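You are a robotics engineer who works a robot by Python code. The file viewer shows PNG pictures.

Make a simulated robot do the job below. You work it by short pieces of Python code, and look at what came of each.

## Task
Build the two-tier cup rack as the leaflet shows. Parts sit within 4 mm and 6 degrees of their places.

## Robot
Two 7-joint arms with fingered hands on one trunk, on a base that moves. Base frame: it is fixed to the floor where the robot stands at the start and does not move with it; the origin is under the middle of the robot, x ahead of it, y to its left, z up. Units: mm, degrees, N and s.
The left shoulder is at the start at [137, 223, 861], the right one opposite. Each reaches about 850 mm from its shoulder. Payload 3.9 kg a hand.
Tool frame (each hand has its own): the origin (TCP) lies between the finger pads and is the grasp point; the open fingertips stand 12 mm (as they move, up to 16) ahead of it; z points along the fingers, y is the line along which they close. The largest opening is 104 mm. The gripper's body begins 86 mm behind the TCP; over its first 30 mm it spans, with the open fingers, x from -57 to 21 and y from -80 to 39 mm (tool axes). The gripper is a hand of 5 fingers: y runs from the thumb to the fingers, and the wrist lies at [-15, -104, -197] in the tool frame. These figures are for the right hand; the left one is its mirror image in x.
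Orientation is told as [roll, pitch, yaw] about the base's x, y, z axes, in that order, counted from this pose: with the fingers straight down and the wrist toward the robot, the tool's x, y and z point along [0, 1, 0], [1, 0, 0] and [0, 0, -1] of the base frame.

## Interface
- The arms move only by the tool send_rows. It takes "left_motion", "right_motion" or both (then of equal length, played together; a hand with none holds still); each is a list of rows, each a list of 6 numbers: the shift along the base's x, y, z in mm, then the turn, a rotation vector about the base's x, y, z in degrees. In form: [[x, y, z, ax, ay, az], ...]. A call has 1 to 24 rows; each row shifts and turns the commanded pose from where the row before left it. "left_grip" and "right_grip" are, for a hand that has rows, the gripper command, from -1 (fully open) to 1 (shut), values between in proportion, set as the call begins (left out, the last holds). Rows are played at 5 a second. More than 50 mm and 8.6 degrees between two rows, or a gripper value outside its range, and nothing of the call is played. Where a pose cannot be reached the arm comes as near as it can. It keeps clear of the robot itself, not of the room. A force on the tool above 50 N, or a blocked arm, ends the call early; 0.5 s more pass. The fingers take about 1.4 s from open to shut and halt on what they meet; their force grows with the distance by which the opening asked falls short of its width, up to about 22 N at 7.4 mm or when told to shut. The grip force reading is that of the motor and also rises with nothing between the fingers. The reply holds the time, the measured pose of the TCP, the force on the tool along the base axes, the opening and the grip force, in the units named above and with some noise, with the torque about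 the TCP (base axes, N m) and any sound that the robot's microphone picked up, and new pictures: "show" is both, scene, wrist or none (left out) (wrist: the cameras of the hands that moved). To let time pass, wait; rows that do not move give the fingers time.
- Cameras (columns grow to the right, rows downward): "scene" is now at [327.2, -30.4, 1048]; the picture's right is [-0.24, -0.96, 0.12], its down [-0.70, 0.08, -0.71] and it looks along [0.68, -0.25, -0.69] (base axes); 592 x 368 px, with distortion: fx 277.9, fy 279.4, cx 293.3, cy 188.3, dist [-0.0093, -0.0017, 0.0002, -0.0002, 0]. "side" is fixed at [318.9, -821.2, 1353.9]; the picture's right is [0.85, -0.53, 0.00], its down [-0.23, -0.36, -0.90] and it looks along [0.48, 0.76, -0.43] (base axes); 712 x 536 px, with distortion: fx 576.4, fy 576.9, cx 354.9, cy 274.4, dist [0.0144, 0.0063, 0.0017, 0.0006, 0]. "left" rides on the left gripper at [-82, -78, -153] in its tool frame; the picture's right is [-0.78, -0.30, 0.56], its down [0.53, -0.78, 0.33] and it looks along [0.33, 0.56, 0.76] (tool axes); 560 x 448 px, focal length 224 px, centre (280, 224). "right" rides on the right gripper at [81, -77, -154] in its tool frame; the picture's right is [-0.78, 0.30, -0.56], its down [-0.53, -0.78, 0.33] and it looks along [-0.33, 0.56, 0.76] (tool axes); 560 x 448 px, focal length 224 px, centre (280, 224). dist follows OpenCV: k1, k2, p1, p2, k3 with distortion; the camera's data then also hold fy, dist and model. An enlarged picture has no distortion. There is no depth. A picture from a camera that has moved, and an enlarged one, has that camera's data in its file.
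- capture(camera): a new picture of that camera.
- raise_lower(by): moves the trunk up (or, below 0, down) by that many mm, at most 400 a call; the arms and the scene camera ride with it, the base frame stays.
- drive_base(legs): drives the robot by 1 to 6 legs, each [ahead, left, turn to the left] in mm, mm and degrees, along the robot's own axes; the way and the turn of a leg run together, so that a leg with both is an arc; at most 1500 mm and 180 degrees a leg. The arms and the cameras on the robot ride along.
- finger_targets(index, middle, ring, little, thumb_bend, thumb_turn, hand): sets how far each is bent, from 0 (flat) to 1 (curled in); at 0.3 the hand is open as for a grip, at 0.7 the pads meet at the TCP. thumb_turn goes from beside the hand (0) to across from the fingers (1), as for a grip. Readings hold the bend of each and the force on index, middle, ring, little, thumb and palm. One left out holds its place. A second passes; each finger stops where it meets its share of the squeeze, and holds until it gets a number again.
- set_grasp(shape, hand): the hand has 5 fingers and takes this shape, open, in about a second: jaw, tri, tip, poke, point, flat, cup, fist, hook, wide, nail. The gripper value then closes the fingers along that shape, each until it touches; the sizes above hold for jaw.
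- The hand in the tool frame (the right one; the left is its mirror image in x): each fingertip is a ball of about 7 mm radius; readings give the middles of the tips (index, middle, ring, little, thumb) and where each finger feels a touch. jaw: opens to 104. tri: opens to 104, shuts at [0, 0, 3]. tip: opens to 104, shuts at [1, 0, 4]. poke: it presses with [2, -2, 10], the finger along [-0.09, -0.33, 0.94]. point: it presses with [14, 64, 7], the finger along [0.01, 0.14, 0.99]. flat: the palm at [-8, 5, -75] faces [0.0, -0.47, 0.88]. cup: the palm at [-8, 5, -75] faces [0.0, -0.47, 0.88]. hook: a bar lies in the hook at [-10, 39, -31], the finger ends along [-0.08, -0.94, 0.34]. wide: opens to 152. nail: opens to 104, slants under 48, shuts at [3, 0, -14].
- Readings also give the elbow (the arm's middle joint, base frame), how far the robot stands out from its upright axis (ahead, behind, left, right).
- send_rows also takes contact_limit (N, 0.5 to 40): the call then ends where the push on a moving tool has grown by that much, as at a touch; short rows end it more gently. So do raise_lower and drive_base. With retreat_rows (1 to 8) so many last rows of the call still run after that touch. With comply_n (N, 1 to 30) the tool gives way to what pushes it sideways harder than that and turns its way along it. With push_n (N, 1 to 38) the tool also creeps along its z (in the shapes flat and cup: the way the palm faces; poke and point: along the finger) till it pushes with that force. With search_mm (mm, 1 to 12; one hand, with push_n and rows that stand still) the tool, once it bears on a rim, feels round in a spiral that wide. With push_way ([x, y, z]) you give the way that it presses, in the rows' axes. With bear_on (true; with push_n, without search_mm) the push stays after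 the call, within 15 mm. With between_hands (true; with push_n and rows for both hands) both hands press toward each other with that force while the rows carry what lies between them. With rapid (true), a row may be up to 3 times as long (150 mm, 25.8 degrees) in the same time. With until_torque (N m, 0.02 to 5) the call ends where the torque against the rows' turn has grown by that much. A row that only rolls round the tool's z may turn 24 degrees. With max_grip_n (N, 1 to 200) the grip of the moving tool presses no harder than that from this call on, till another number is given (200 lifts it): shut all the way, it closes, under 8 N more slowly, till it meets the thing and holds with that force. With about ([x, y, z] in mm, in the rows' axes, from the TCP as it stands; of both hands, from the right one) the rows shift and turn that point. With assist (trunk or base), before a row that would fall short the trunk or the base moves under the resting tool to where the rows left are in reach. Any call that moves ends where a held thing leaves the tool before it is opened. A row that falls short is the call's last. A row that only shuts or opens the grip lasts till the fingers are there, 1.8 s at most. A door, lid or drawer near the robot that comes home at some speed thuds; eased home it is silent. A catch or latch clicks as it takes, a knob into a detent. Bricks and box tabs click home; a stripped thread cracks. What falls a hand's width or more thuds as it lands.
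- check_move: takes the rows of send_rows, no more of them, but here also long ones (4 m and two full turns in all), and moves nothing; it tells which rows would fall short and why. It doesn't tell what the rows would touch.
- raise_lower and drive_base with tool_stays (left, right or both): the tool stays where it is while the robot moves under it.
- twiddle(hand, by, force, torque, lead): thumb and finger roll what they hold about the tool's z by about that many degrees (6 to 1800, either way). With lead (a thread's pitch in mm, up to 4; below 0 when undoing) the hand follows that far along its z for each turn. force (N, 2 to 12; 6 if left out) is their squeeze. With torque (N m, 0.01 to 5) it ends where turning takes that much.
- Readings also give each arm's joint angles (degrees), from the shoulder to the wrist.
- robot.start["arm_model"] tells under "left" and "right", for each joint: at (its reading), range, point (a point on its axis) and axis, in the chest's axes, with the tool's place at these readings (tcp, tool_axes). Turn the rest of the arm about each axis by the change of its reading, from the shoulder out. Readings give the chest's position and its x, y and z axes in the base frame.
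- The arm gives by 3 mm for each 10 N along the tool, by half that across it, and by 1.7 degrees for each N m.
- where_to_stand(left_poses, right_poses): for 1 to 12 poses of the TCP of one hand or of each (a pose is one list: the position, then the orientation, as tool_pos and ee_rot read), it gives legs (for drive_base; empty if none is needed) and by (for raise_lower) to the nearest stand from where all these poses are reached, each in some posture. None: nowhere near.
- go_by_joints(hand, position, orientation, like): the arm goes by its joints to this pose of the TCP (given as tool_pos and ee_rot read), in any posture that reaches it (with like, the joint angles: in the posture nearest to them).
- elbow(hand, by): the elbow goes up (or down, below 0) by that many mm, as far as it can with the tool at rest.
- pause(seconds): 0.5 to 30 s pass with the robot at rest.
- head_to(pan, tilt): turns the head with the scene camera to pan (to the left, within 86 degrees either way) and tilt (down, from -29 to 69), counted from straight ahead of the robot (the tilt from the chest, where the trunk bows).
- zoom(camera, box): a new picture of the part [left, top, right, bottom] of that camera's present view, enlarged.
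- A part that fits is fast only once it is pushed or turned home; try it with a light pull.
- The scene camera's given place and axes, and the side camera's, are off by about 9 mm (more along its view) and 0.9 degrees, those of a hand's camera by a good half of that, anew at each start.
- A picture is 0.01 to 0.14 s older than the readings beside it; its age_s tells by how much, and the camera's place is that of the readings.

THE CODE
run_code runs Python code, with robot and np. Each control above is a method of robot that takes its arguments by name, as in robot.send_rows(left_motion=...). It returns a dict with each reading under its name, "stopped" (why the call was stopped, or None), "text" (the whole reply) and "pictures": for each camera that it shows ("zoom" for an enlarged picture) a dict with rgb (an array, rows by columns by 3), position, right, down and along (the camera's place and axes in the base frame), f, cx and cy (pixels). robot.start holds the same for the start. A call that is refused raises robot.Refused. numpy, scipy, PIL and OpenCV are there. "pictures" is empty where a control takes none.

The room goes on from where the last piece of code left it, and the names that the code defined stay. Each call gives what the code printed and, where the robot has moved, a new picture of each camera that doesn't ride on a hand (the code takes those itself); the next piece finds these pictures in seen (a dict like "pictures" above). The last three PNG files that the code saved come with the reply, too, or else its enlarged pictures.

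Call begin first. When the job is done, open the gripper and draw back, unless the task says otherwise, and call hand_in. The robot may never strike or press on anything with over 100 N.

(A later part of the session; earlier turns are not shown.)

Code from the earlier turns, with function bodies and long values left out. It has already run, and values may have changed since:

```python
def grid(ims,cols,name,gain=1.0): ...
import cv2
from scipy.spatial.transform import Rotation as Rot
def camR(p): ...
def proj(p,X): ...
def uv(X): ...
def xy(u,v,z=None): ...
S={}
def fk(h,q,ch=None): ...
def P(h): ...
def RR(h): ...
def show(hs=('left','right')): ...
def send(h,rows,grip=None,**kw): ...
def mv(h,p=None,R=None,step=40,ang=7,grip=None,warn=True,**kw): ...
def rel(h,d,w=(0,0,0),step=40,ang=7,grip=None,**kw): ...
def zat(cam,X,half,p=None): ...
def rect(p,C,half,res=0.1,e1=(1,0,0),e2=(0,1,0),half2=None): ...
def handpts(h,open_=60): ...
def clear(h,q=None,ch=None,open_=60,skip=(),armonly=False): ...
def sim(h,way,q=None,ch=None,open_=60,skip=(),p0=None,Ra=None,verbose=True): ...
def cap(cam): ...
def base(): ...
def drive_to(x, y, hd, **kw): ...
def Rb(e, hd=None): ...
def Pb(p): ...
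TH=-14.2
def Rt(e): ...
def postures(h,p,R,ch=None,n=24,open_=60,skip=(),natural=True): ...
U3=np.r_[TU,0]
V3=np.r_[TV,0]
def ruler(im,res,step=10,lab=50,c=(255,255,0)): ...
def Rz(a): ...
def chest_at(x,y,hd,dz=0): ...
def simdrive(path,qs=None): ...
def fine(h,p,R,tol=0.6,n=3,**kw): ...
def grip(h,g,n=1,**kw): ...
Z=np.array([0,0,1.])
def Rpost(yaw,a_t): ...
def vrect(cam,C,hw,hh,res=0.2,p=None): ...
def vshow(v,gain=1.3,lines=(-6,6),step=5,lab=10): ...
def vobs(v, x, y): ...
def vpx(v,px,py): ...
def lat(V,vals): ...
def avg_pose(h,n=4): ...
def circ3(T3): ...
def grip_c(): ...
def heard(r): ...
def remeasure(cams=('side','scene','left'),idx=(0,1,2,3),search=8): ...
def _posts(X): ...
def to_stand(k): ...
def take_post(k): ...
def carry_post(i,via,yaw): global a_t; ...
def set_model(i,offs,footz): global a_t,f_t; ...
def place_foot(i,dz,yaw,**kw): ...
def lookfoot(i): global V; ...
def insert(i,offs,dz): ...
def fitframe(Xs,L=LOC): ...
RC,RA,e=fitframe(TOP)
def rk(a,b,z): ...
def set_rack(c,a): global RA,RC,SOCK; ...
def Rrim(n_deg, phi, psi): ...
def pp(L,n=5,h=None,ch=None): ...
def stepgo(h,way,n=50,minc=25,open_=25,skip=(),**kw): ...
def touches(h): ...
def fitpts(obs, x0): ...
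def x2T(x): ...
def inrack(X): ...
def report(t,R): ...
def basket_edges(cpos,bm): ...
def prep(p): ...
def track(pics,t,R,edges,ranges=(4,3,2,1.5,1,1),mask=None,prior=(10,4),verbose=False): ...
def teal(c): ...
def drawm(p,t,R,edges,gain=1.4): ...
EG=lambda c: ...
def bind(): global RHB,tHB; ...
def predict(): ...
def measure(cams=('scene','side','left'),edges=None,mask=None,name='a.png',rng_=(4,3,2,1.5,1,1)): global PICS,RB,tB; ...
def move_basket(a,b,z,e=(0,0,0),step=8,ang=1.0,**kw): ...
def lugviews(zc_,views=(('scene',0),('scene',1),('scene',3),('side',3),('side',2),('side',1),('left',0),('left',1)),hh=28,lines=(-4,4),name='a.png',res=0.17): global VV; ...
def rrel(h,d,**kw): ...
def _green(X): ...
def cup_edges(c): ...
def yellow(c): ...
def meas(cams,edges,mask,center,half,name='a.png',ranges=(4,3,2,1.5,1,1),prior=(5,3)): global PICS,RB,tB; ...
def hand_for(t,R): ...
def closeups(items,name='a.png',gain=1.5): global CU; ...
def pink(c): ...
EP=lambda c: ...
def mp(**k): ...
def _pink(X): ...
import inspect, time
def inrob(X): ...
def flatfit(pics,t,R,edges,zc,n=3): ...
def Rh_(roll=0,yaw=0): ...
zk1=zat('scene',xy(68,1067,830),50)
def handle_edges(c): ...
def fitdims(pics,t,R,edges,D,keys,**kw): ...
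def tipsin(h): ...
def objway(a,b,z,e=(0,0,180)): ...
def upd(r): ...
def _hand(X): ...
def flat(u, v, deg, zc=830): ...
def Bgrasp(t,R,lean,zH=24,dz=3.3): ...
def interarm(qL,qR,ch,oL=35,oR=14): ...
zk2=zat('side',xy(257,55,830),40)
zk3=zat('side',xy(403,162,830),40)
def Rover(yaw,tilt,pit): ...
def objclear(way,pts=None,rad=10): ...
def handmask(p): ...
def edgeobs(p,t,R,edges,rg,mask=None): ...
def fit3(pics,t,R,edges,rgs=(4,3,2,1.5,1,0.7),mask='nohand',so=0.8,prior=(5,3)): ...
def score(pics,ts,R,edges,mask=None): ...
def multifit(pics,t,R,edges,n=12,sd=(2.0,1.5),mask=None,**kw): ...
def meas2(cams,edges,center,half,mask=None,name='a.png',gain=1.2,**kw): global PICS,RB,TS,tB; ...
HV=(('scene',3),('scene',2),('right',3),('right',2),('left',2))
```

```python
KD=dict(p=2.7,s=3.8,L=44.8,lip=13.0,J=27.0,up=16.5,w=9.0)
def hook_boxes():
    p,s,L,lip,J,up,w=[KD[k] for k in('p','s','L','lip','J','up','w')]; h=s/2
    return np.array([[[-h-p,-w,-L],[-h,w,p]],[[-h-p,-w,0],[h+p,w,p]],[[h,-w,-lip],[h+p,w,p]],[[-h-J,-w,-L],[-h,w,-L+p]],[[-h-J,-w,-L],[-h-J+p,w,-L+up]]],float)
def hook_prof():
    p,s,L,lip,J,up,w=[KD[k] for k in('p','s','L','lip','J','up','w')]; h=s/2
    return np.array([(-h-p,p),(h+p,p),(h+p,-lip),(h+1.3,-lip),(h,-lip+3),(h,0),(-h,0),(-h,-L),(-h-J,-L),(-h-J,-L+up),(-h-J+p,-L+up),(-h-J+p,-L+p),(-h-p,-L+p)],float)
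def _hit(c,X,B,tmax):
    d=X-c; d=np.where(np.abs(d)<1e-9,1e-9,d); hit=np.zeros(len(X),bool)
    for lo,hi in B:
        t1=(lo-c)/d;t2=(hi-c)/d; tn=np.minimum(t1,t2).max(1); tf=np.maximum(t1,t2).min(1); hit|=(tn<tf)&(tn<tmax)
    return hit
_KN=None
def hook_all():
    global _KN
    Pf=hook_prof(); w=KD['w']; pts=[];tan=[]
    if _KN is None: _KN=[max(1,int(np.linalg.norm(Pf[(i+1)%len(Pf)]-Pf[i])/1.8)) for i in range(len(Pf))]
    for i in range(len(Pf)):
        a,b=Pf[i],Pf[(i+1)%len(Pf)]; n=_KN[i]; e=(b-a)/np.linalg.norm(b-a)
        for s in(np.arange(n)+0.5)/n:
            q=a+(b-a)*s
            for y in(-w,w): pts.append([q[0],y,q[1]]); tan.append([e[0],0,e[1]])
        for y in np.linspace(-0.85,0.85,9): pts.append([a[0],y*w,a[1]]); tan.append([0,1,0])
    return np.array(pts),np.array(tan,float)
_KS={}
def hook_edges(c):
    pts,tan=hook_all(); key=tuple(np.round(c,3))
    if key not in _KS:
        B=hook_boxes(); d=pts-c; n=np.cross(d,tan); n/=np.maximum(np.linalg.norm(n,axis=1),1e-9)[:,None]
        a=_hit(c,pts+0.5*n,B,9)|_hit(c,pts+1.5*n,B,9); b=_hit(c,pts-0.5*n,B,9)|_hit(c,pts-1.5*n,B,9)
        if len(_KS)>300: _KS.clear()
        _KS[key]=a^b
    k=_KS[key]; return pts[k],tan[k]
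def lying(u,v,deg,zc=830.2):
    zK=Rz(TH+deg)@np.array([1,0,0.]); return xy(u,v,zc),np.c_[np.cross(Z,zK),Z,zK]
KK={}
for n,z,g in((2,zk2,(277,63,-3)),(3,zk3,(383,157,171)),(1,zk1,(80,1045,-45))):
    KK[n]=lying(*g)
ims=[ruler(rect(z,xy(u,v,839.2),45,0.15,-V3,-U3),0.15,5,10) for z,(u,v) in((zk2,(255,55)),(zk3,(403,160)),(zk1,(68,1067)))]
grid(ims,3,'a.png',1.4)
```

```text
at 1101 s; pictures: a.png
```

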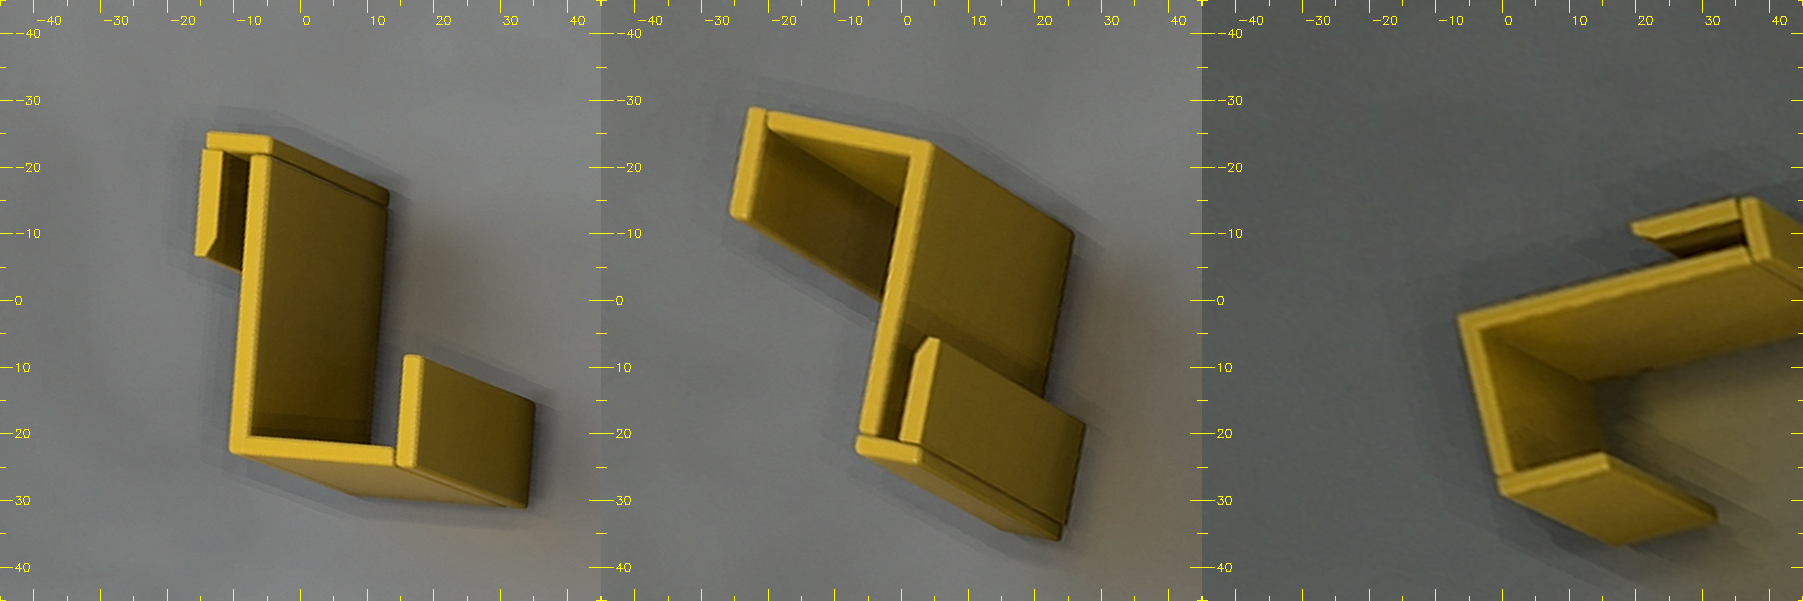

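```python
KD.update(lip=15.8,L=45,J=28,up=17); _KN=None; _KS.clear()
for n,z,g in((2,zk2,(277.2,64.5,-3.9)),(3,zk3,(382.7,161.8,169.5)),(1,zk1,(78,1031.5,-77))):
    t,R=lying(*g); t,R,ts=fit3([z],t,R,hook_edges,rgs=(1.5,1,0.7),mask=yellow,so=0.1,prior=(0.7,0.7)); KK[n]=(t,R); print(n,uv(t),(Rz(-TH)@R).round(2)[:,2])
def crop(p,X,half,im=None):
    q=proj(p,X)[0]; s=half*p['f']/((X-p['position'])@camR(p)[:,2]); im=p['rgb'] if im is None else im
    M=np.array([[225/s,0,225-q[0]*225/s],[0,225/s,225-q[1]*225/s]]); return cv2.warpAffine(np.ascontiguousarray(im),M,(450,450),flags=cv2.INTER_CUBIC)
def drawk(p,t,R,half=40,gain=1.4,cen=(-8,0,-20)):
    X=t+R@np.array(cen,float); im=np.clip(crop(p,X,half).astype(float)*gain,0,255).astype(np.uint8)
    q0=proj(p,X)[0]; s=half*p['f']/((X-p['position'])@camR(p)[:,2])
    for q in proj(p,hook_edges(R.T@(p['position']-t))[0]@R.T+t):
        q=(q-q0)*225/s+225; cv2.circle(im,(int(round(q[0]*8)),int(round(q[1]*8))),10,(0,255,255),-1,cv2.LINE_AA,3)
    return im
grid([drawk(z,*KK[n]) for n,z in((2,zk2),(3,zk3),(1,zk1))],3,'a.png')
def clipgrasp(t,R,tilt,sg=1,zk=-6.5,yk=0,dz=3.6):
    y=sg*R[:,0]; z=-R[:,1]*np.cos(np.radians(tilt))-R[:,2]*np.sin(np.radians(tilt)); Rg=np.c_[np.cross(y,z),y,z]
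    return t+R@[0,yk,zk]-dz*z,Rg
pg,Rg=clipgrasp(*KK[2],45)
way=[(xy(320,30,1020),Rb([25,-20,20])),(pg-70*Rg[:,2]+[0,0,20],Rg),(pg,Rg)]
q,e,w=sim('right',way,open_=25,skip=('table',)); print(uv(fk('right',q)[2][3]))
r=upd(robot.set_grasp(shape='tip',hand='right')); grip('right',0.5,n=5,max_grip_n=7); print(S['right_fingertips'],S['right_bend'])
```

```text
fit n [114] median 0.19 offs [[-0.0, 0.0]]
2 [277.17  64.42 830.17] [ 1.   -0.07  0.  ]
  fit n [102] median 0.12 offs [[-0.0, 0.0]]
3 [382.36 161.96 830.15] [-0.98  0.19  0.  ]
  fit n [117] median 0.16 offs [[0.0, 0.0]]
1 [  78.14 1030.89  829.75] [ 0.23 -0.97  0.  ]
sim right err 0.0 q [ 13.  15.   2.  79.  66. -69. -12.] {'wall': (50, 9), 'posts': (96, 23), 'green': (92, 23)}
[ 290.93 -326.93  966.3 ]
[[1.0, 19.7, 4.3], [-9.0, -3.8, -46.5], [-24.3, -7.3, -54.7], [-36.4, -8.2, -62.7], [0.0, -21.3, 3.1]] [0.6, 0.93, 0.95, 0.97, 0.59, 1.0]
at 1105 s; pictures: scene, side, a.png
```

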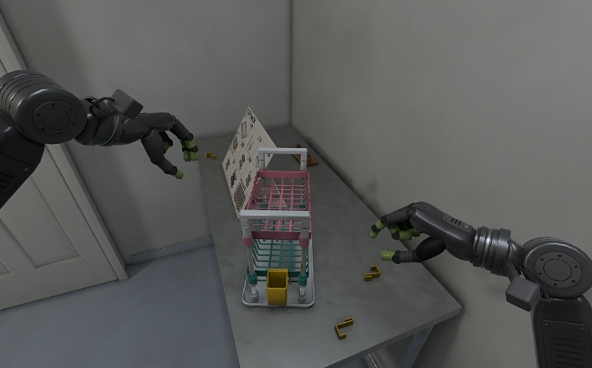

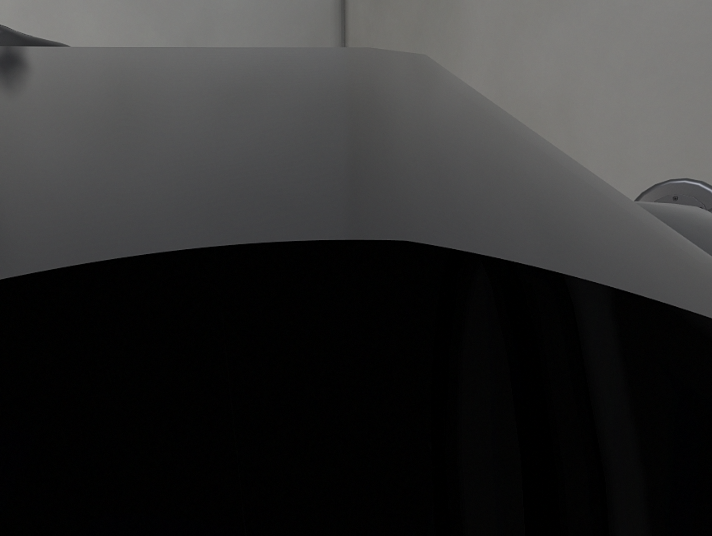

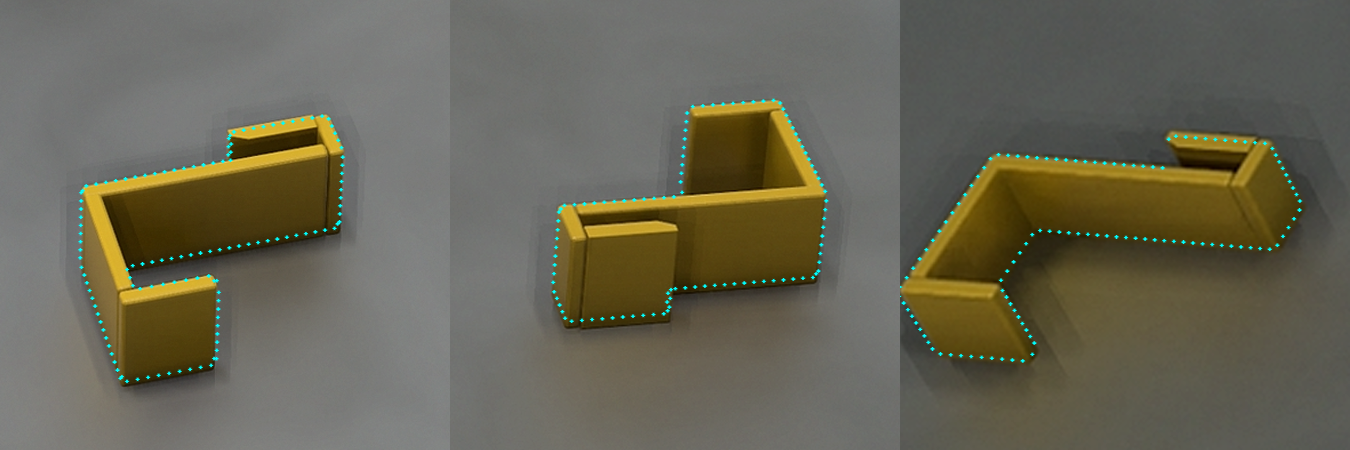

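```python
stepgo('right',way[:2],n=60,open_=25,minc=25,step=25)
upd(robot.head_to(pan=-18,tilt=52))
mv('right',pg-45*Rg[:,2],Rg,step=10); upd(robot.pause(seconds=0.6))
t,R=KK[2]; c=t+R@[-8,0,-20]
pics=[zat('scene',c,40),zat('right',c,45),zk2]
t,R,ts=fit3(pics,t,R,hook_edges,rgs=(3,2,1.5,1),mask=yellow,so=2,prior=(2,1))
t,R,ts=fitdims(pics,t,R,hook_edges,KD,['p','s','L','lip','J','up','w'],rgs=(2.5,1.5,1,0.7),mask=yellow,so=2.0); _KS.clear()
print(uv(t),(Rz(-TH)@R).round(3))
grid([drawk(p,x,R) for p,x in zip(pics,ts)]+[cap('right')['rgb']],3,'a.png')
```

```text
at [ 317.   31. 1017.] elbow [ 340. -370.  984.] q [  9.  25.  10. 115.  64. -74.  -6.] {}
 at [325.  62. 903.] elbow [ 332. -324.  985.] q [ 17.  22.   5.  84.  70. -77.  -6.] {'table': (54, 25), 'wall': (48, 9)}
  fit n [125, 115, 124] median 0.12 offs [[-1.8, -0.2], [-0.3, 0.6], [0.5, 0.6]]
Traceback (most recent call last):
  File "code181", line 7, in <module>
    t,R,ts=fitdims(pics,t,R,hook_edges,KD,['p','s','L','lip','J','up','w'],rgs=(2.5,1.5,1,0.7),mask=yellow,so=2.0); _KS.clear()
           ~~~~~~~^^^^^^^^^^^^^^^^^^^^^^^^^^^^^^^^^^^^^^^^^^^^^^^^^^^^^^^^^^^^^^^^^^^^^^^^^^^^^^^^^^^^^^^^^^^^^^^^
  File "code140", line 3, in fitdims
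    t,R,ts=_fd(pics,t,R,edges,D,keys,**kw)
           ~~~^^^^^^^^^^^^^^^^^^^^^^^^^^^^
  File "code137", line 15, in fitdims
    r=least_squares(f,np.r_[np.zeros(6),[D[k] for k in keys],offs.ravel()],loss='soft_l1',f_scale=0.2); res=f(r.x)
  File "code137", line 12, in f
    out.append((((proj(p,X)-q)*n).sum(1)/sc)[ok])
                  ~~~~~~~~~^~
ValueError: operands could not be broadcast together with shapes (122,2) (123,2)
at 1113 s; pictures: scene, side, 2323_zoom.png, 2325_zoom.png
```

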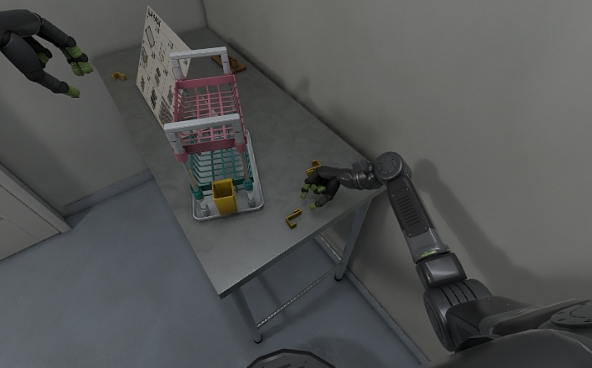

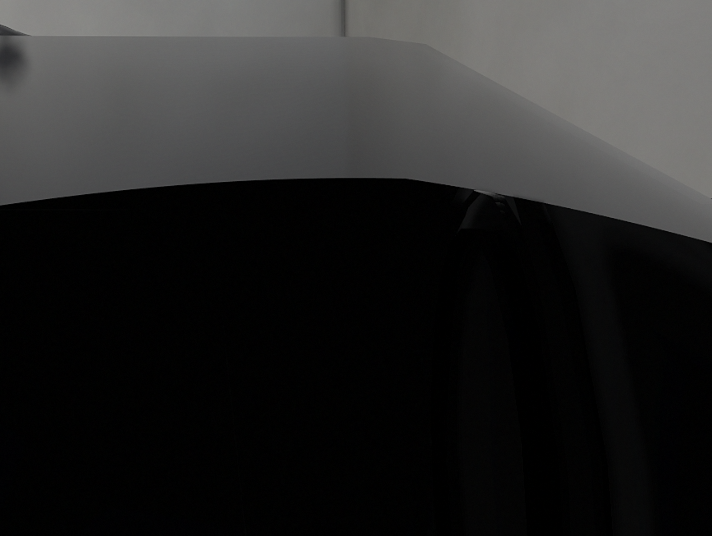

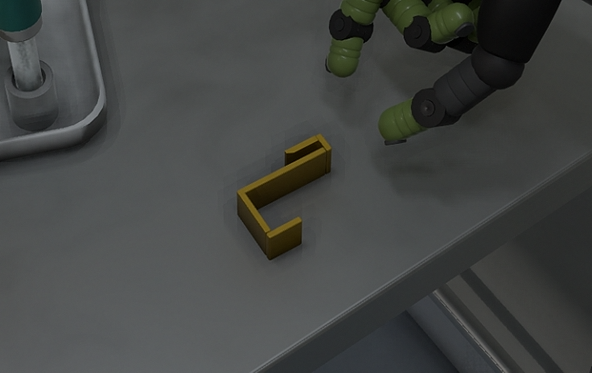

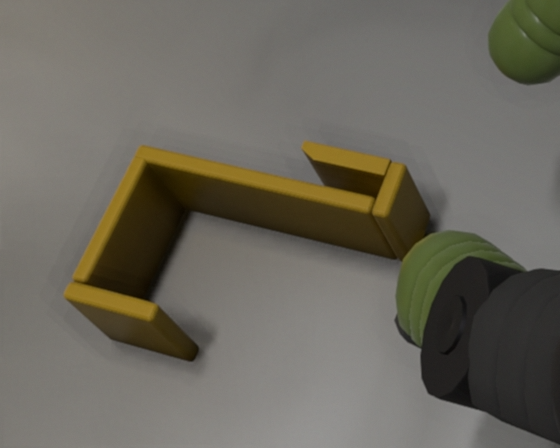

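```python
def fit3(pics,t,R,edges,rgs=(4,3,2,1.5,1,0.7),mask=None,so=0.8,prior=(5,3),D=None,keys=(),sdim=1.0):
    t0,R0=t.copy(),R.copy(); n=len(pics); offs=np.zeros((n,2)); E=[camR(p)[:,:2] for p in pics]; nk=len(keys); v0=np.array([D[k] for k in keys],float)
    so=np.repeat(np.broadcast_to(so,(n,)),2).astype(float)
    for rg in rgs:
        tj=[t+E[j]@offs[j] for j in range(n)]; cs=[R.T@(p['position']-x) for p,x in zip(pics,tj)]
        obs=[edgeobs(p,x,R,edges,rg,mask) for p,x in zip(pics,tj)]
        for it in range(5):
            A=[];b=[];W=[]
            for j,(p,(q,nn,sc,ok)) in enumerate(zip(pics,obs)):
                if it==0 or nk: 
                    if j==0: PT=[edges(c)[0] for c in cs]
                X=PT[j]@R.T+t+E[j]@offs[j]; q0=proj(p,X)
                Jx=np.stack([((proj(p,X+0.1*np.eye(3)[k])-q0)*nn).sum(1)/0.1/sc for k in range(3)],1)
                J=np.zeros((len(X),6+2*n+nk)); J[:,:3]=Jx; J[:,3:6]=np.cross(X-t,Jx)*np.pi/180; J[:,6+2*j:8+2*j]=Jx@E[j]
                for i,k in enumerate(keys):
                    D[k]+=0.01; dP=(edges(cs[j])[0]-PT[j])/0.01; D[k]-=0.01; J[:,6+2*n+i]=((dP@R.T)*Jx).sum(1)
                r=((q-q0)*nn).sum(1)/sc; w=1/np.hypot(0.7/sc,0.3)**2/(1+(r/(0.3*rg+0.1))**2)**2*0.15
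                A.append(J[ok]);b.append(r[ok]);W.append(w[ok])
            A=np.concatenate(A);b=np.concatenate(b);W=np.concatenate(W)
            cur=np.r_[t-t0,np.degrees(Rot.from_matrix(R@R0.T).as_rotvec()),offs.ravel(),np.array([D[k] for k in keys],float)-v0]
            Pm=np.diag(np.r_[[prior[0]**-2.]*3,[prior[1]**-2.]*3,so**-2.,[sdim**-2.]*nk])
            dx=np.linalg.solve(A.T@(A*W[:,None])+Pm,A.T@(W*b)-Pm@cur)
            t=t+dx[:3]; R=Rot.from_rotvec(np.radians(dx[3:6])).as_matrix()@R; offs=offs+dx[6:6+2*n].reshape(n,2)
            for i,k in enumerate(keys): D[k]+=dx[6+2*n+i]
    print('  fit n',[int(o[3].sum()) for o in obs],'median',np.median(np.abs(b)).round(2),'offs',offs.round(1).tolist(),{k:round(float(D[k]),2) for k in keys} if nk else '')
    return t,R,[t+E[j]@offs[j] for j in range(n)]
KD.update(p=2.7,s=3.8,lip=15.8,L=45,J=28,up=17,w=9.0); _KS.clear()
t,R,ts=fit3(pics,*KK[2],hook_edges,rgs=(3,2.5,2,1.5,1,0.7),mask=yellow,so=2,prior=(2,1),D=KD,keys=['p','s','L','lip','J','up','w'])
print(uv(t),(Rz(-TH)@R).round(3))
grid([drawk(p,x,R) for p,x in zip(pics,ts)],3,'a.png')
```

```text
fit n [124, 119, 125] median 0.05 offs [[-1.5, -0.3], [-0.7, 0.8], [0.7, 0.1]] {'p': 2.57, 's': 4.43, 'L': 44.99, 'lip': 15.93, 'J': 27.78, 'up': 16.44, 'w': 9.72}
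[276.45  64.09 830.31] [[ 0.08 -0.    1.  ]
 [ 1.    0.   -0.08]
 [-0.    1.    0.  ]]
at 1113 s; pictures: a.png
```

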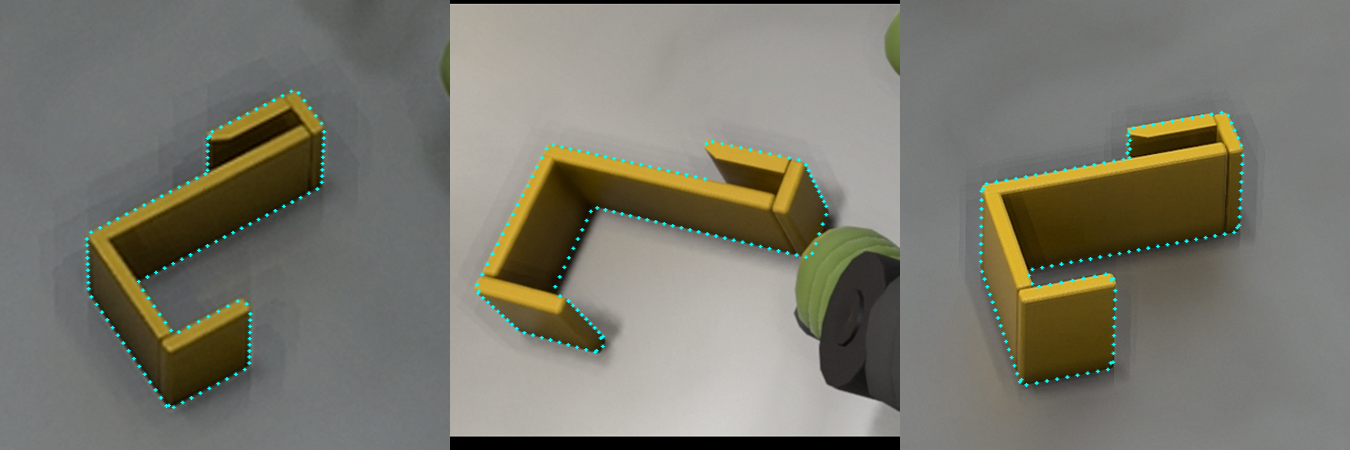

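```python
KD.update(p=2.65,s=4.3,w=9.75); _KS.clear()
tB,RB=ts[1].copy(),R.copy(); HOLD='right'
def tips2(h): return ((np.array(S[h+'_fingertips'])@RR(h).T+P(h)-tB)@RB).round(1)[[0,4]]
pg,Rg=clipgrasp(tB,RB,45,zk=-7,yk=1.0)
mv('right',pg-15*Rg[:,2],Rg,step=5,contact_limit=2.5); fine('right',pg-15*Rg[:,2],Rg)
r=mv('right',pg,Rg,step=2,contact_limit=2); upd(robot.pause(seconds=0.8)); show(['right'])
def look(cams,t,R,so=None,name='a.png',rgs=(3,2,1.5,1,0.7),prior=(3,2),half=40,extra=()):
    global PICS,TS
    PICS=[zat(c,t+R@[-8,0,-20],half*1.15) for c in cams]
    so=[0.3 if c==HOLD else 1.5 for c in cams] if so is None else so
    t,R,TS=fit3(PICS,t,R,hook_edges,rgs=rgs,mask=yellow,so=so,prior=prior)
    if name: grid([drawk(p,x,R,half) for p,x in zip(PICS,TS)]+list(extra),min(4,len(PICS)+len(extra)),name)
    return t,R
tB,RB=look(['scene','right'],tB,RB); print(tips2('right'))
```

```text
off by [ 0.34 -4.59 -3.1 ] 0.6
right [ 657.  -395.5  834.4] [44.5, -0.1, 71.3] F [0.8, 0.7, -0.2] M [0.01, 0.0, -0.04] w 26.7 gf 0.1 ff [0.0, 0.0, 0.1, 0.1, 0.1, 0.0] q [12.0, 14.9, 2.0, 80.4, 65.0, -68.6, -11.8]
  fit n [82, 117] median 0.07 offs [[-0.8, 1.2], [0.1, -0.0]] 
[[ 19.3   3.5  -9.7]
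 [-21.7   3.8  -7.9]]
at 1121 s; pictures: scene, side, a.png
```

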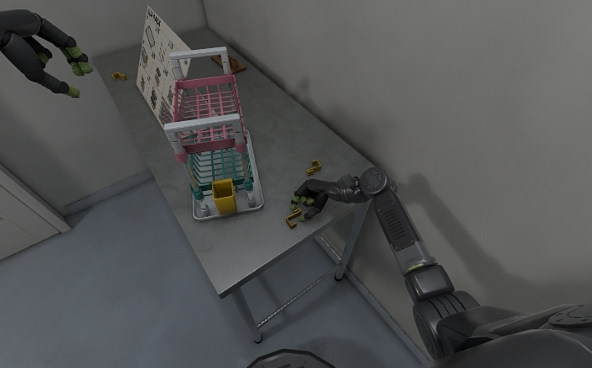

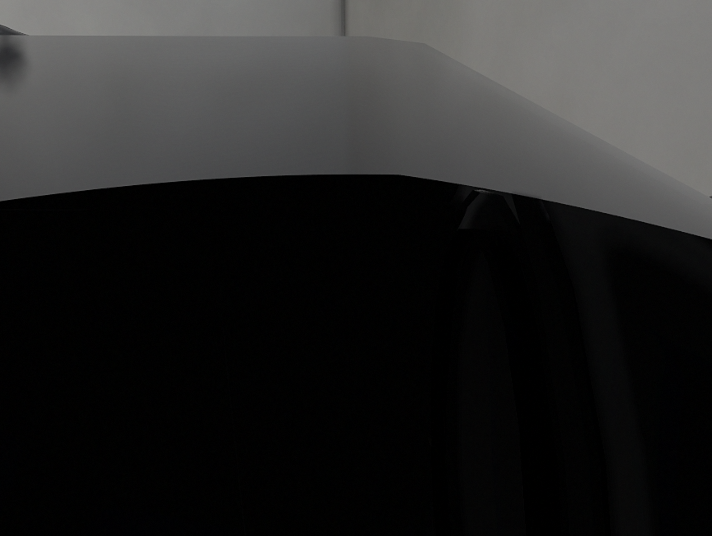

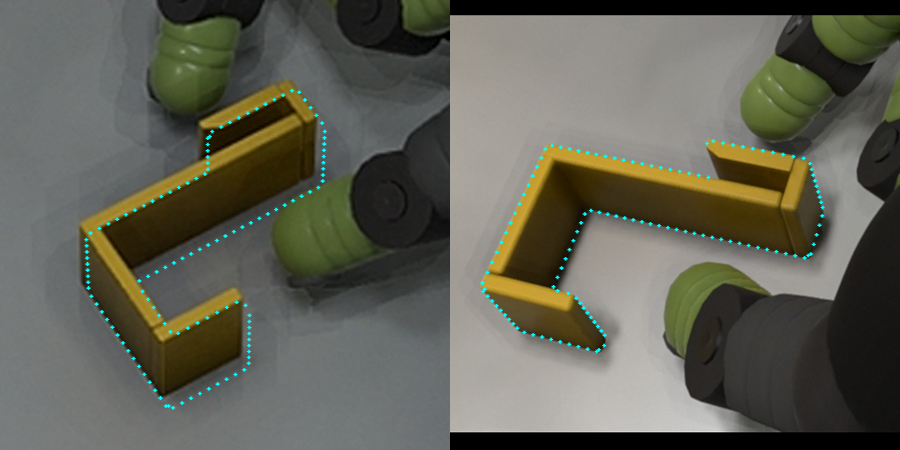

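```python
def coarse(p,t,R,rng_mm=7):
    im=cv2.GaussianBlur(p['rgb'].astype(np.float32),(0,0),1.0); Y=yellow(im); H,W=Y.shape
    hm=handmask(p)&(Y==0); Wt=np.where(Y>0,1.0,np.where(hm,0,-1.0)).astype(np.float32)
    M=np.zeros((H,W),np.uint8)
    for lo,hi in hook_boxes():
        C=np.array([[x,y,z] for x in(lo[0],hi[0]) for y in(lo[1],hi[1]) for z in(lo[2],hi[2])])@R.T+t
        cv2.fillConvexPoly(M,cv2.convexHull(proj(p,C).round().astype(np.int32)),1)
    sc=p['f']/((t-p['position'])@camR(p)[:,2]); k=int(rng_mm*sc)
    cc=cv2.matchTemplate(cv2.copyMakeBorder(Wt,k,k,k,k,cv2.BORDER_CONSTANT,value=0),M.astype(np.float32),cv2.TM_CCORR)
    iy,ix=np.unravel_index(cc.argmax(),cc.shape); return np.array([ix-k,iy-k])/sc
src=inspect.getsource(fit3).replace("sdim=1.0):","sdim=1.0,o0=None):").replace("offs=np.zeros((n,2)); E","offs=np.zeros((n,2)) if o0 is None else np.array(o0,float); E")
exec(src); FIT3SRC=src
def look(cams,t,R,so=None,name='a.png',rgs=(2,1.5,1,0.7),prior=(3,2),half=40,extra=(),rng_mm=7):
    global PICS,TS
    PICS=[zat(c,t+R@[-8,0,-20],half*1.15) for c in cams]
    so=[0.3 if c==HOLD else 1.5 for c in cams] if so is None else so
    t,R,TS=fit3(PICS,t,R,hook_edges,rgs=rgs,mask=yellow,so=so,prior=prior,o0=[coarse(p,t,R,rng_mm) for p in PICS])
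    if name: grid([drawk(p,x,R,half) for p,x in zip(PICS,TS)]+list(extra),min(4,len(PICS)+len(extra)),name)
    return t,R
tB,RB=look(['scene','right'],tB,RB); print(tips2('right'),uv(tB))
```

```text
fit n [124, 117] median 0.06 offs [[-1.9, -0.8], [0.0, 0.1]] 
[[ 19.1   3.7  -9.5]
 [-21.9   4.   -7.9]] [277.37  64.28 828.4 ]
at 1121 s; pictures: a.png
```

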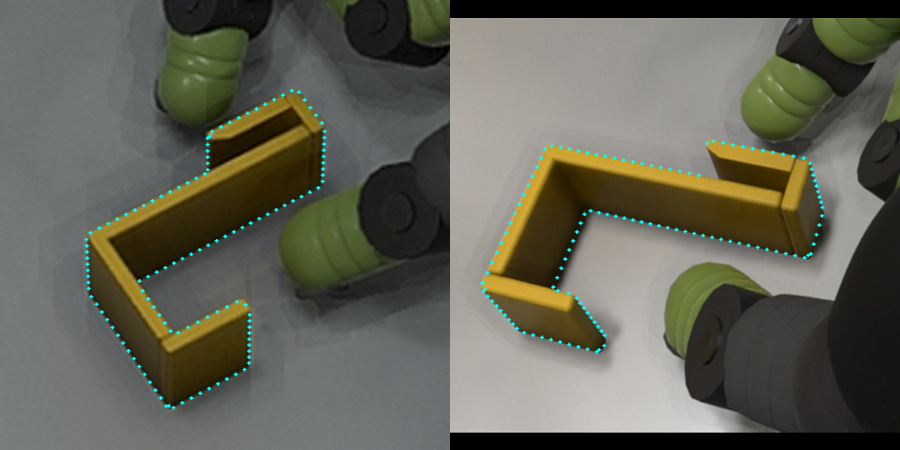

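```python
r=rel('right',np.array([0,0,-1.6])+1.3*RB[:,2]+0.8*RB[:,0],step=1,contact_limit=2); upd(robot.pause(seconds=0.6)); show(['right']); print(tips2('right'))
grip('right',0.7,n=3,max_grip_n=6); grip('right',1,n=1,max_grip_n=6); grip('right',1,n=3,max_grip_n=7); show(['right']); print(tips2('right')); print(S['text'].split('right_touch')[-1][:120] if 'right_touch' in S['text'] else '')
tB,RB=look(['scene','right'],tB,RB,name=None); bind(); P1=list(PICS); im1=[drawk(p,x,RB) for p,x in zip(PICS,TS)]
rel('right',[0,0,15],step=4); upd(robot.pause(seconds=0.8))
t,R=predict(); tB,RB=look(['scene','right'],t,R,name=None); print('moved',(tB-t).round(1),Rot.from_matrix(R.T@RB).as_rotvec(degrees=True).round(1)); bind(); print(tips2('right'))
grid(im1+[drawk(p,x,RB) for p,x in zip(PICS,TS)],4,'a.png'); show(['right'])
```

```text
right [ 659.  -395.1  831.4] [44.5, -0.1, 71.3] F [-0.4, 0.3, 0.7] M [-0.01, 0.02, 0.0] w 26.7 gf 0.0 ff [0.1, 0.1, 0.0, 0.0, 0.2, 0.1] q [12.4, 14.9, 2.0, 79.5, 65.2, -68.5, -12.2]
[[ 20.1   0.6  -7.7]
 [-20.9   1.   -6.1]]
right [ 659.  -395.2  831.4] [44.5, -0.1, 71.3] F [-0.1, -0.6, 1.2] M [0.03, 0.01, 0.0] w 7.7 gf 2.9 ff [2.5, 0.0, 0.0, 0.0, 2.9, 0.0] q [12.4, 14.9, 2.0, 79.6, 65.2, -68.5, -12.2]
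[[ 11.7   1.1  -7.3]
 [-10.2   2.5  -6.2]]
: [[1.0, 4.8, 3.9], -, -, -, [0.0, -5.9, 5.0]]
right_joint angles: [12.4, 14.9, 2.0, 79.6, 65.2, -68.5, -12.2]
right_elb
  fit n [110, 99] median 0.06 offs [[-1.6, -0.0], [0.0, 0.0]] 
  fit n [109, 98] median 0.06 offs [[-1.0, -0.5], [0.0, 0.0]] 
moved [-0.7  0.8  0.4] [-0.3  0.5  0.6]
[[  9.3  -0.5  -5.7]
 [-12.6   1.   -5.6]]
right [ 658.5 -396.9  845.1] [44.5, -0.1, 71.3] F [0.6, -0.6, 0.1] M [0.03, 0.05, 0.03] w 7.7 gf 3.4 ff [2.4, 0.0, 0.0, 0.1, 2.4, 0.0] q [12.3, 15.4, 2.1, 82.1, 64.9, -69.7, -9.9]
at 1128 s; pictures: scene, side, a.png
```

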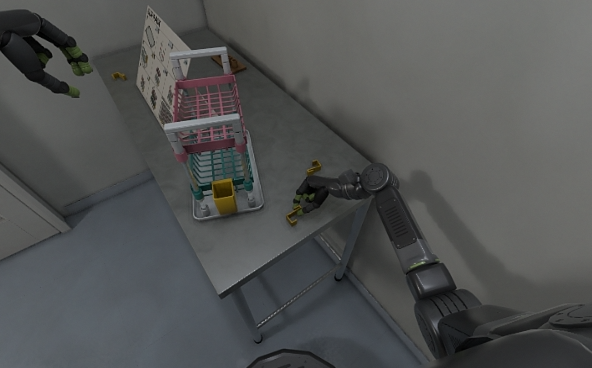

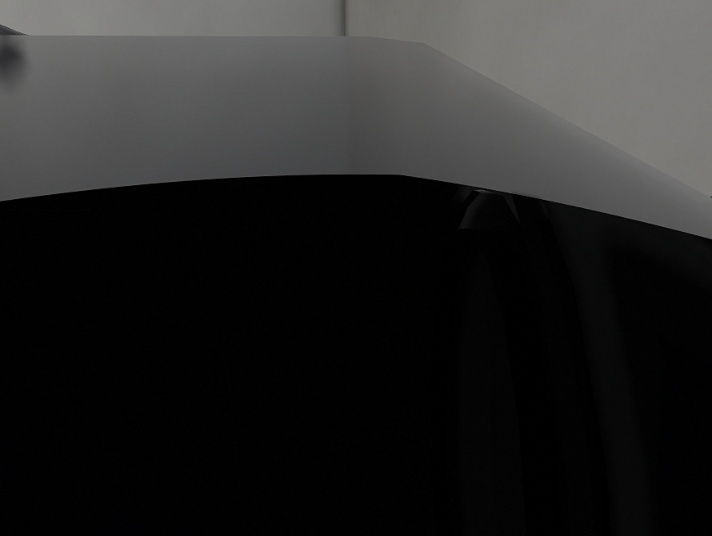

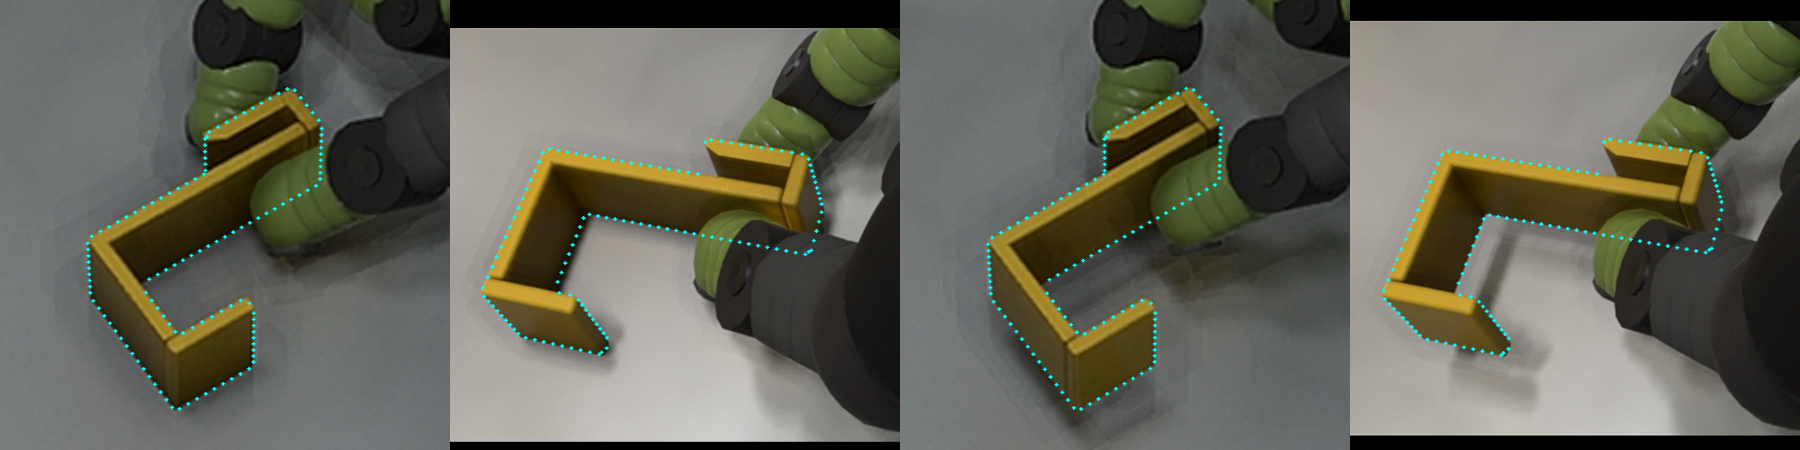

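```python
grip('right',1,n=5,max_grip_n=9); show(['right'])
stepgo('right',[(P('right')+[0,0,80]-20*U3,RR('right')),(Pb([440,-230,1080]),Rb([20,-30,20]))],n=60,open_=8,step=20,minc=15,skip=('table',))
def hangpose(b,dz=0,da=0): return hand_for(rk(-76.3+da,b,1056.5+dz),Rz(RA))
def tippts(h,open_=8):
    s=1 if h=='right' else -1
    L=[((81,-77,-154),30),((50,-90,-160),15),((-15,-71,-153),45),((-15,-50,-125),42),((-5,-20,-95),28),((-30,-20,-95),28),((5,15,-70),18),((-38,15,-75),18),((-17,15,-70),20),
       ((5,24+open_*0.4,-38),10),((-12,25,-45),12),((-28,20,-50),12),((-42,15,-60),12),
       ((1,open_/2+7,4),7),((-9,-4,-46),8),((-24,-7,-55),8),((-36,-8,-62),8),((0,-open_/2-7,3),7),((0,-26-open_*0.3,-30),12),((0,-45,-75),20)]
    return np.array([[s*a[0][0],a[0][1],a[0][2]] for a in L],float),np.array([a[1] for a in L],float)
_handpts=handpts
def handpts(h,open_=60): return tippts(h,open_) if S[h+'_shape']=='tip' else _handpts(h,open_)
for (u,v,hd_) in [(-320,450,-3),(-320,600,-22),(-320,700,-35),(-320,620,-10),(-320,760,-25)]:
    g=(*xy(u,v,0)[:2],TH+hd_); ch=chest_at(*g); print(u,v,hd_)
    for b_ in(-75,0):
        L=postures('right',*hangpose(b_),ch,n=8,open_=8,skip=('pink',)); pp(L,2,'right',ch)
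        if L: print('     ',{k:v for k,v in clear('right',L[0][0],ch,8).items() if v[0]<60})
```

```text
right [ 658.4 -396.9  845.1] [44.5, -0.2, 71.3] F [0.1, 0.6, 0.0] M [0.01, 0.04, 0.0] w 9.4 gf 4.1 ff [3.7, 0.0, 0.0, 0.0, 3.7, 0.1] q [12.3, 15.4, 2.1, 82.1, 64.9, -69.7, -9.9]
 at [251.  62. 926.] elbow [ 300. -330.  971.] q [ 13.  17.   1.  97.  62. -76.   5.] {}
 at [ 324.   22. 1080.] elbow [ 341. -373.  984.] q [  9.  26.  15. 124.  65. -72.  -6.] {}
-320 450 -3
   [ 107.    8. -121.  105.   75. -110.   97.] margin 5 clear 64 handles ('elbow', [-9.0, 180.0, 1355.0])
      {'posts': (53, 23), 'pink': (-13, 23), 'handles': (50, 23)}
   none
-320 600 -22
   [ 106.   13. -122.  101.   57.  -97.   77.] margin 18 clear 64 handles ('elbow', [-124.0, 222.0, 1348.0])
   [  30.  -14.  -25.  101.  -53. -101.  -12.] margin 9 clear 64 handles ('elbow', [-201.0, 408.0, 1006.0])
      {'posts': (53, 23), 'pink': (-13, 23), 'handles': (50, 23)}
   [ 109.   -3. -125.   90.   68.  -94.   79.] margin 20 clear 45 handles ('elbow', [-93.0, 302.0, 1365.0])
   [  99.    3. -114.   90.   56. -104.   74.] margin 11 clear 45 handles ('elbow', [-92.0, 271.0, 1316.0])
      {'pink': (-13, 23), 'handles': (45, 13)}
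-320 700 -35
   [ 84.  16. -95.  88.  29. -97.  46.] margin 18 clear 64 handles ('elbow', [-221.0, 271.0, 1237.0])
   [  71.   15.  -77.   88.   14. -102.   33.] margin 13 clear 64 handles ('elbow', [-229.0, 281.0, 1173.0])
      {'posts': (53, 23), 'pink': (-13, 23), 'handles': (50, 23)}
   [  94.    3. -108.   82.   43.  -94.   57.] margin 21 clear 45 handles ('elbow', [-170.0, 327.0, 1288.0])
   [  82.    5.  -92.   82.   28. -102.   46.] margin 13 clear 45 handles ('elbow', [-178.0, 320.0, 1226.0])
      {'pink': (-13, 23), 'handles': (45, 13)}
-320 620 -10
   [ 109.   28. -128.  112.   57. -100.   82.] margin 15 clear 64 handles ('elbow', [-95.0, 211.0, 1358.0])
   [  98.   34. -113.  112.   48. -110.   75.] margin 5 clear 64 handles ('elbow', [-103.0, 186.0, 1303.0])
      {'posts': (53, 23), 'pink': (-13, 23), 'handles': (50, 23)}
   [ 101.   19. -117.  102.   57. -108.   80.] margin 7 clear 45 handles ('elbow', [-59.0, 257.0, 1324.0])
   [  31.  -11.  -24.  102.  -56. -108.   -8.] margin 7 clear 45 handles ('elbow', [-161.0, 435.0, 1004.0])
      {'pink': (-13, 23), 'handles': (45, 13)}
-320 760 -25
   [ 86.  35. -97.  95.  30. -94.  46.] margin 21 clear 64 handles ('elbow', [-226.0, 281.0, 1248.0])
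   [ 44.  16. -33.  95. -17. -99.   1.] margin 16 clear 64 handles ('elbow', [-230.0, 384.0, 1053.0])
      {'posts': (53, 23), 'pink': (-13, 23), 'handles': (50, 23)}
   [ 41.  -1. -28.  91. -33. -99.  -5.] margin 16 clear 45 handles ('elbow', [-193.0, 469.0, 1035.0])
   [  48.   10.  -42.   91.  -18. -105.    8.] margin 10 clear 45 handles ('elbow', [-195.0, 408.0, 1066.0])
      {'pink': (-13, 23), 'handles': (45, 13)}
at 1135 s; pictures: scene, side
```

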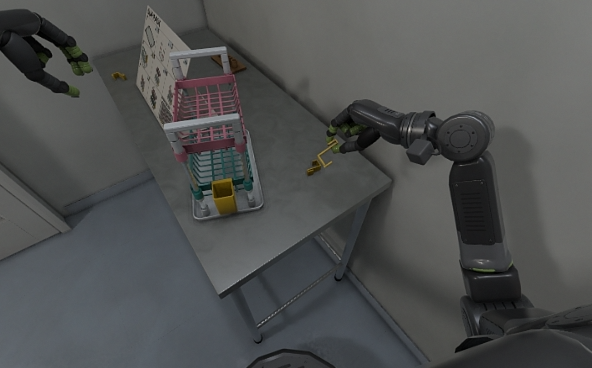

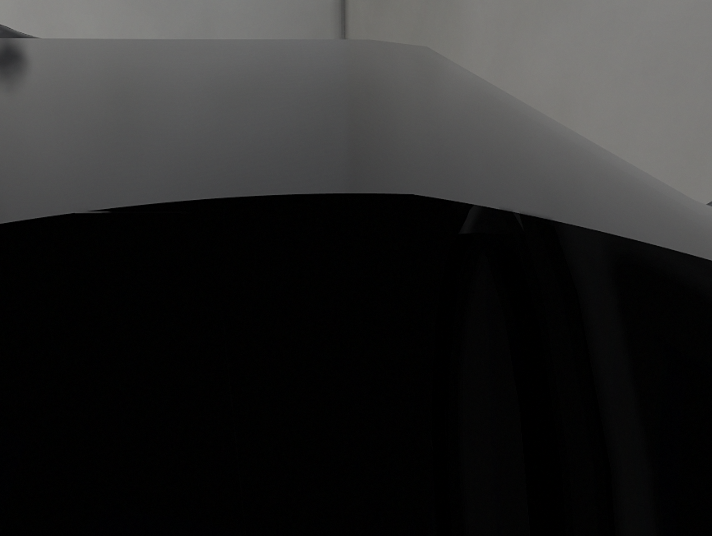

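```python
stepgo('right',[(Pb([420,-220,1200]),Rb([0,-40,10]))],n=60,open_=8,step=20)
t,R=predict(); tB,RB=look(['scene','right'],t,R); print('moved',(tB-t).round(1),Rot.from_matrix(R.T@RB).as_rotvec(degrees=True).round(1)); bind(); print(tips2('right')); show(['right'])
stepgo('left',[(Pb([400,200,1220]),Rb([0,-25,-30]))],n=100,open_=30)
standT=(*xy(-320,770,0)[:2],TH-42); b=base()
w1=(*xy(-455,-330,0)[:2],b[2]); w2=(*xy(-455,150,0)[:2],b[2]); w3=(w2[0],w2[1],standT[2]); w4=(*xy(-420,770,0)[:2],standT[2])
simdrive([w1,w2,w3,w4,standT])
ch=chest_at(*standT)
for b_ in(-75,0):
    q,e,w=sim('right',[hangpose(b_,90,-40),hangpose(b_,25),hangpose(b_,0)],ch=ch,open_=8); print(uv(fk('right',q,ch)[2][3]))
```

```text
HALT predicted {'table': (262, 4), 'wall': (149, 4), 'wallL': (1289, 23), 'leaflet': (513, 23), 'stand': (834, 23), 'posts': (199, 23), 'green': (309, 27), 'counter': (485, 2), 'pink': (213, 23), 'handles': (179, 23)} 0.09505349022725158
  fit n [79, 97] median 0.05 offs [[-1.6, -1.0], [0.0, 0.1]] 
moved [-0.2 -0.2 -0.1] [-0.  -0.1 -0.5]
[[  9.    0.5  -5.5]
 [-11.6  -0.4  -6.2]]
right [ 684.5 -458.2 1159.4] [6.8, -36.2, 70.5] F [0.5, 0.1, -0.3] M [0.04, 0.02, 0.01] w 9.5 gf 3.8 ff [3.7, 0.0, 0.0, 0.0, 3.5, 0.0] q [15.0, 25.8, 10.6, 141.8, 40.6, -79.7, 11.5]
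 at [ -97.  122. 1221.] elbow [-504.  -54. 1224.] q [ 55.  73. -30. 137.  71. -60.  33.] {}
drive clearance {('left', 'posts'): (134, 27), ('left', 'handles'): (106, 27), ('right', 'table'): (114, 4), ('right', 'posts'): (77, 27), ('right', 'green'): (108, 4), ('right', 'pink'): (89, 5), ('right', 'handles'): (54, 23)}
sim right err 0.0 q [ 59.   5. -53.  76.  -5. -89.   9.] {'posts': (53, 23), 'pink': (-13, 23), 'handles': (50, 23)}
[-258.37  398.69 1110.44]
sim right err 0.0 q [ 60.  -4. -57.  72.  -7. -94.  14.] {'leaflet': (107, 10), 'posts': (61, 14), 'pink': (-13, 23), 'handles': (45, 13)}
[-224.96  433.27 1117.47]
at 1140 s; pictures: scene, side, a.png
```

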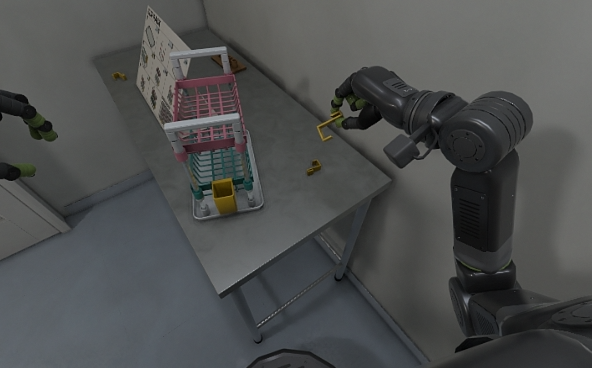

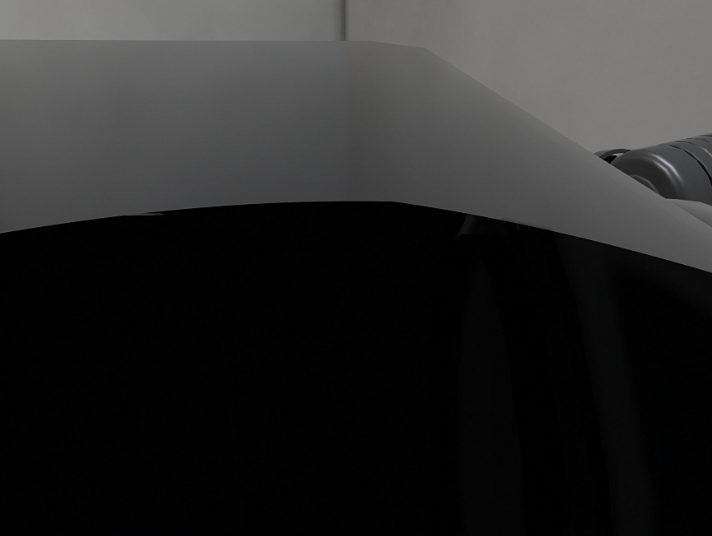

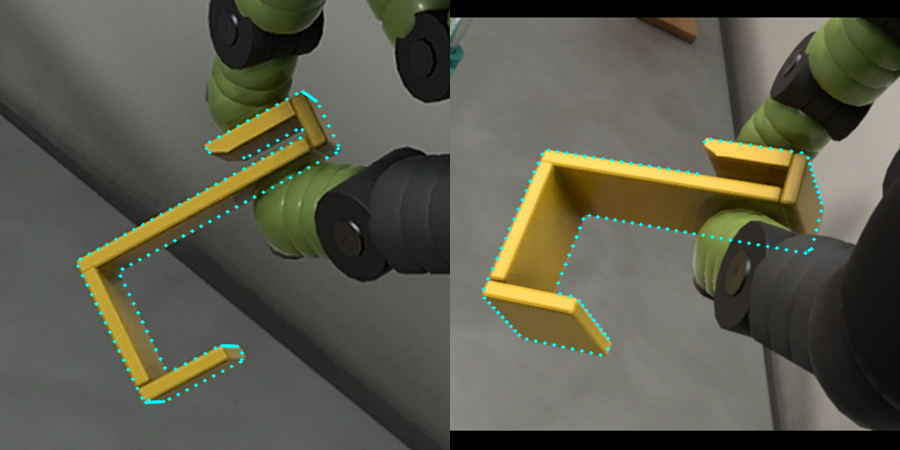

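```python
stepgo('right',[(Pb([450,-230,1200]),Rb([0,-30,10]))],n=60,open_=8,step=20)
b=base()
w1=(*xy(-465,-330,0)[:2],b[2]); w2=(*xy(-465,150,0)[:2],b[2]); w3=(w2[0],w2[1],standT[2]); w4=(*xy(-420,770,0)[:2],standT[2])
if simdrive([w1,w2,w3,w4,standT])>50:
    upd(robot.head_to(pan=0,tilt=40))
    drive_to(*w1); drive_to(*w2); drive_to(*w4); drive_to(*standT)
    show(['right'])
    t,R=predict(); tB,RB=look(['right'],t,R); print('moved',(tB-t).round(1),Rot.from_matrix(R.T@RB).as_rotvec(degrees=True).round(1))
```

```text
at [ 327.   31. 1202.] elbow [ 388. -268. 1046.] q [ 34.  29.  -1. 138.  32. -97.  20.] {}
drive clearance {('left', 'posts'): (140, 27), ('left', 'handles'): (113, 27), ('right', 'wall'): (111, 4), ('right', 'posts'): (36, 4), ('right', 'green'): (94, 4), ('right', 'pink'): (34, 4), ('right', 'handles'): (31, 4)}
at 1141 s; pictures: scene, side
```

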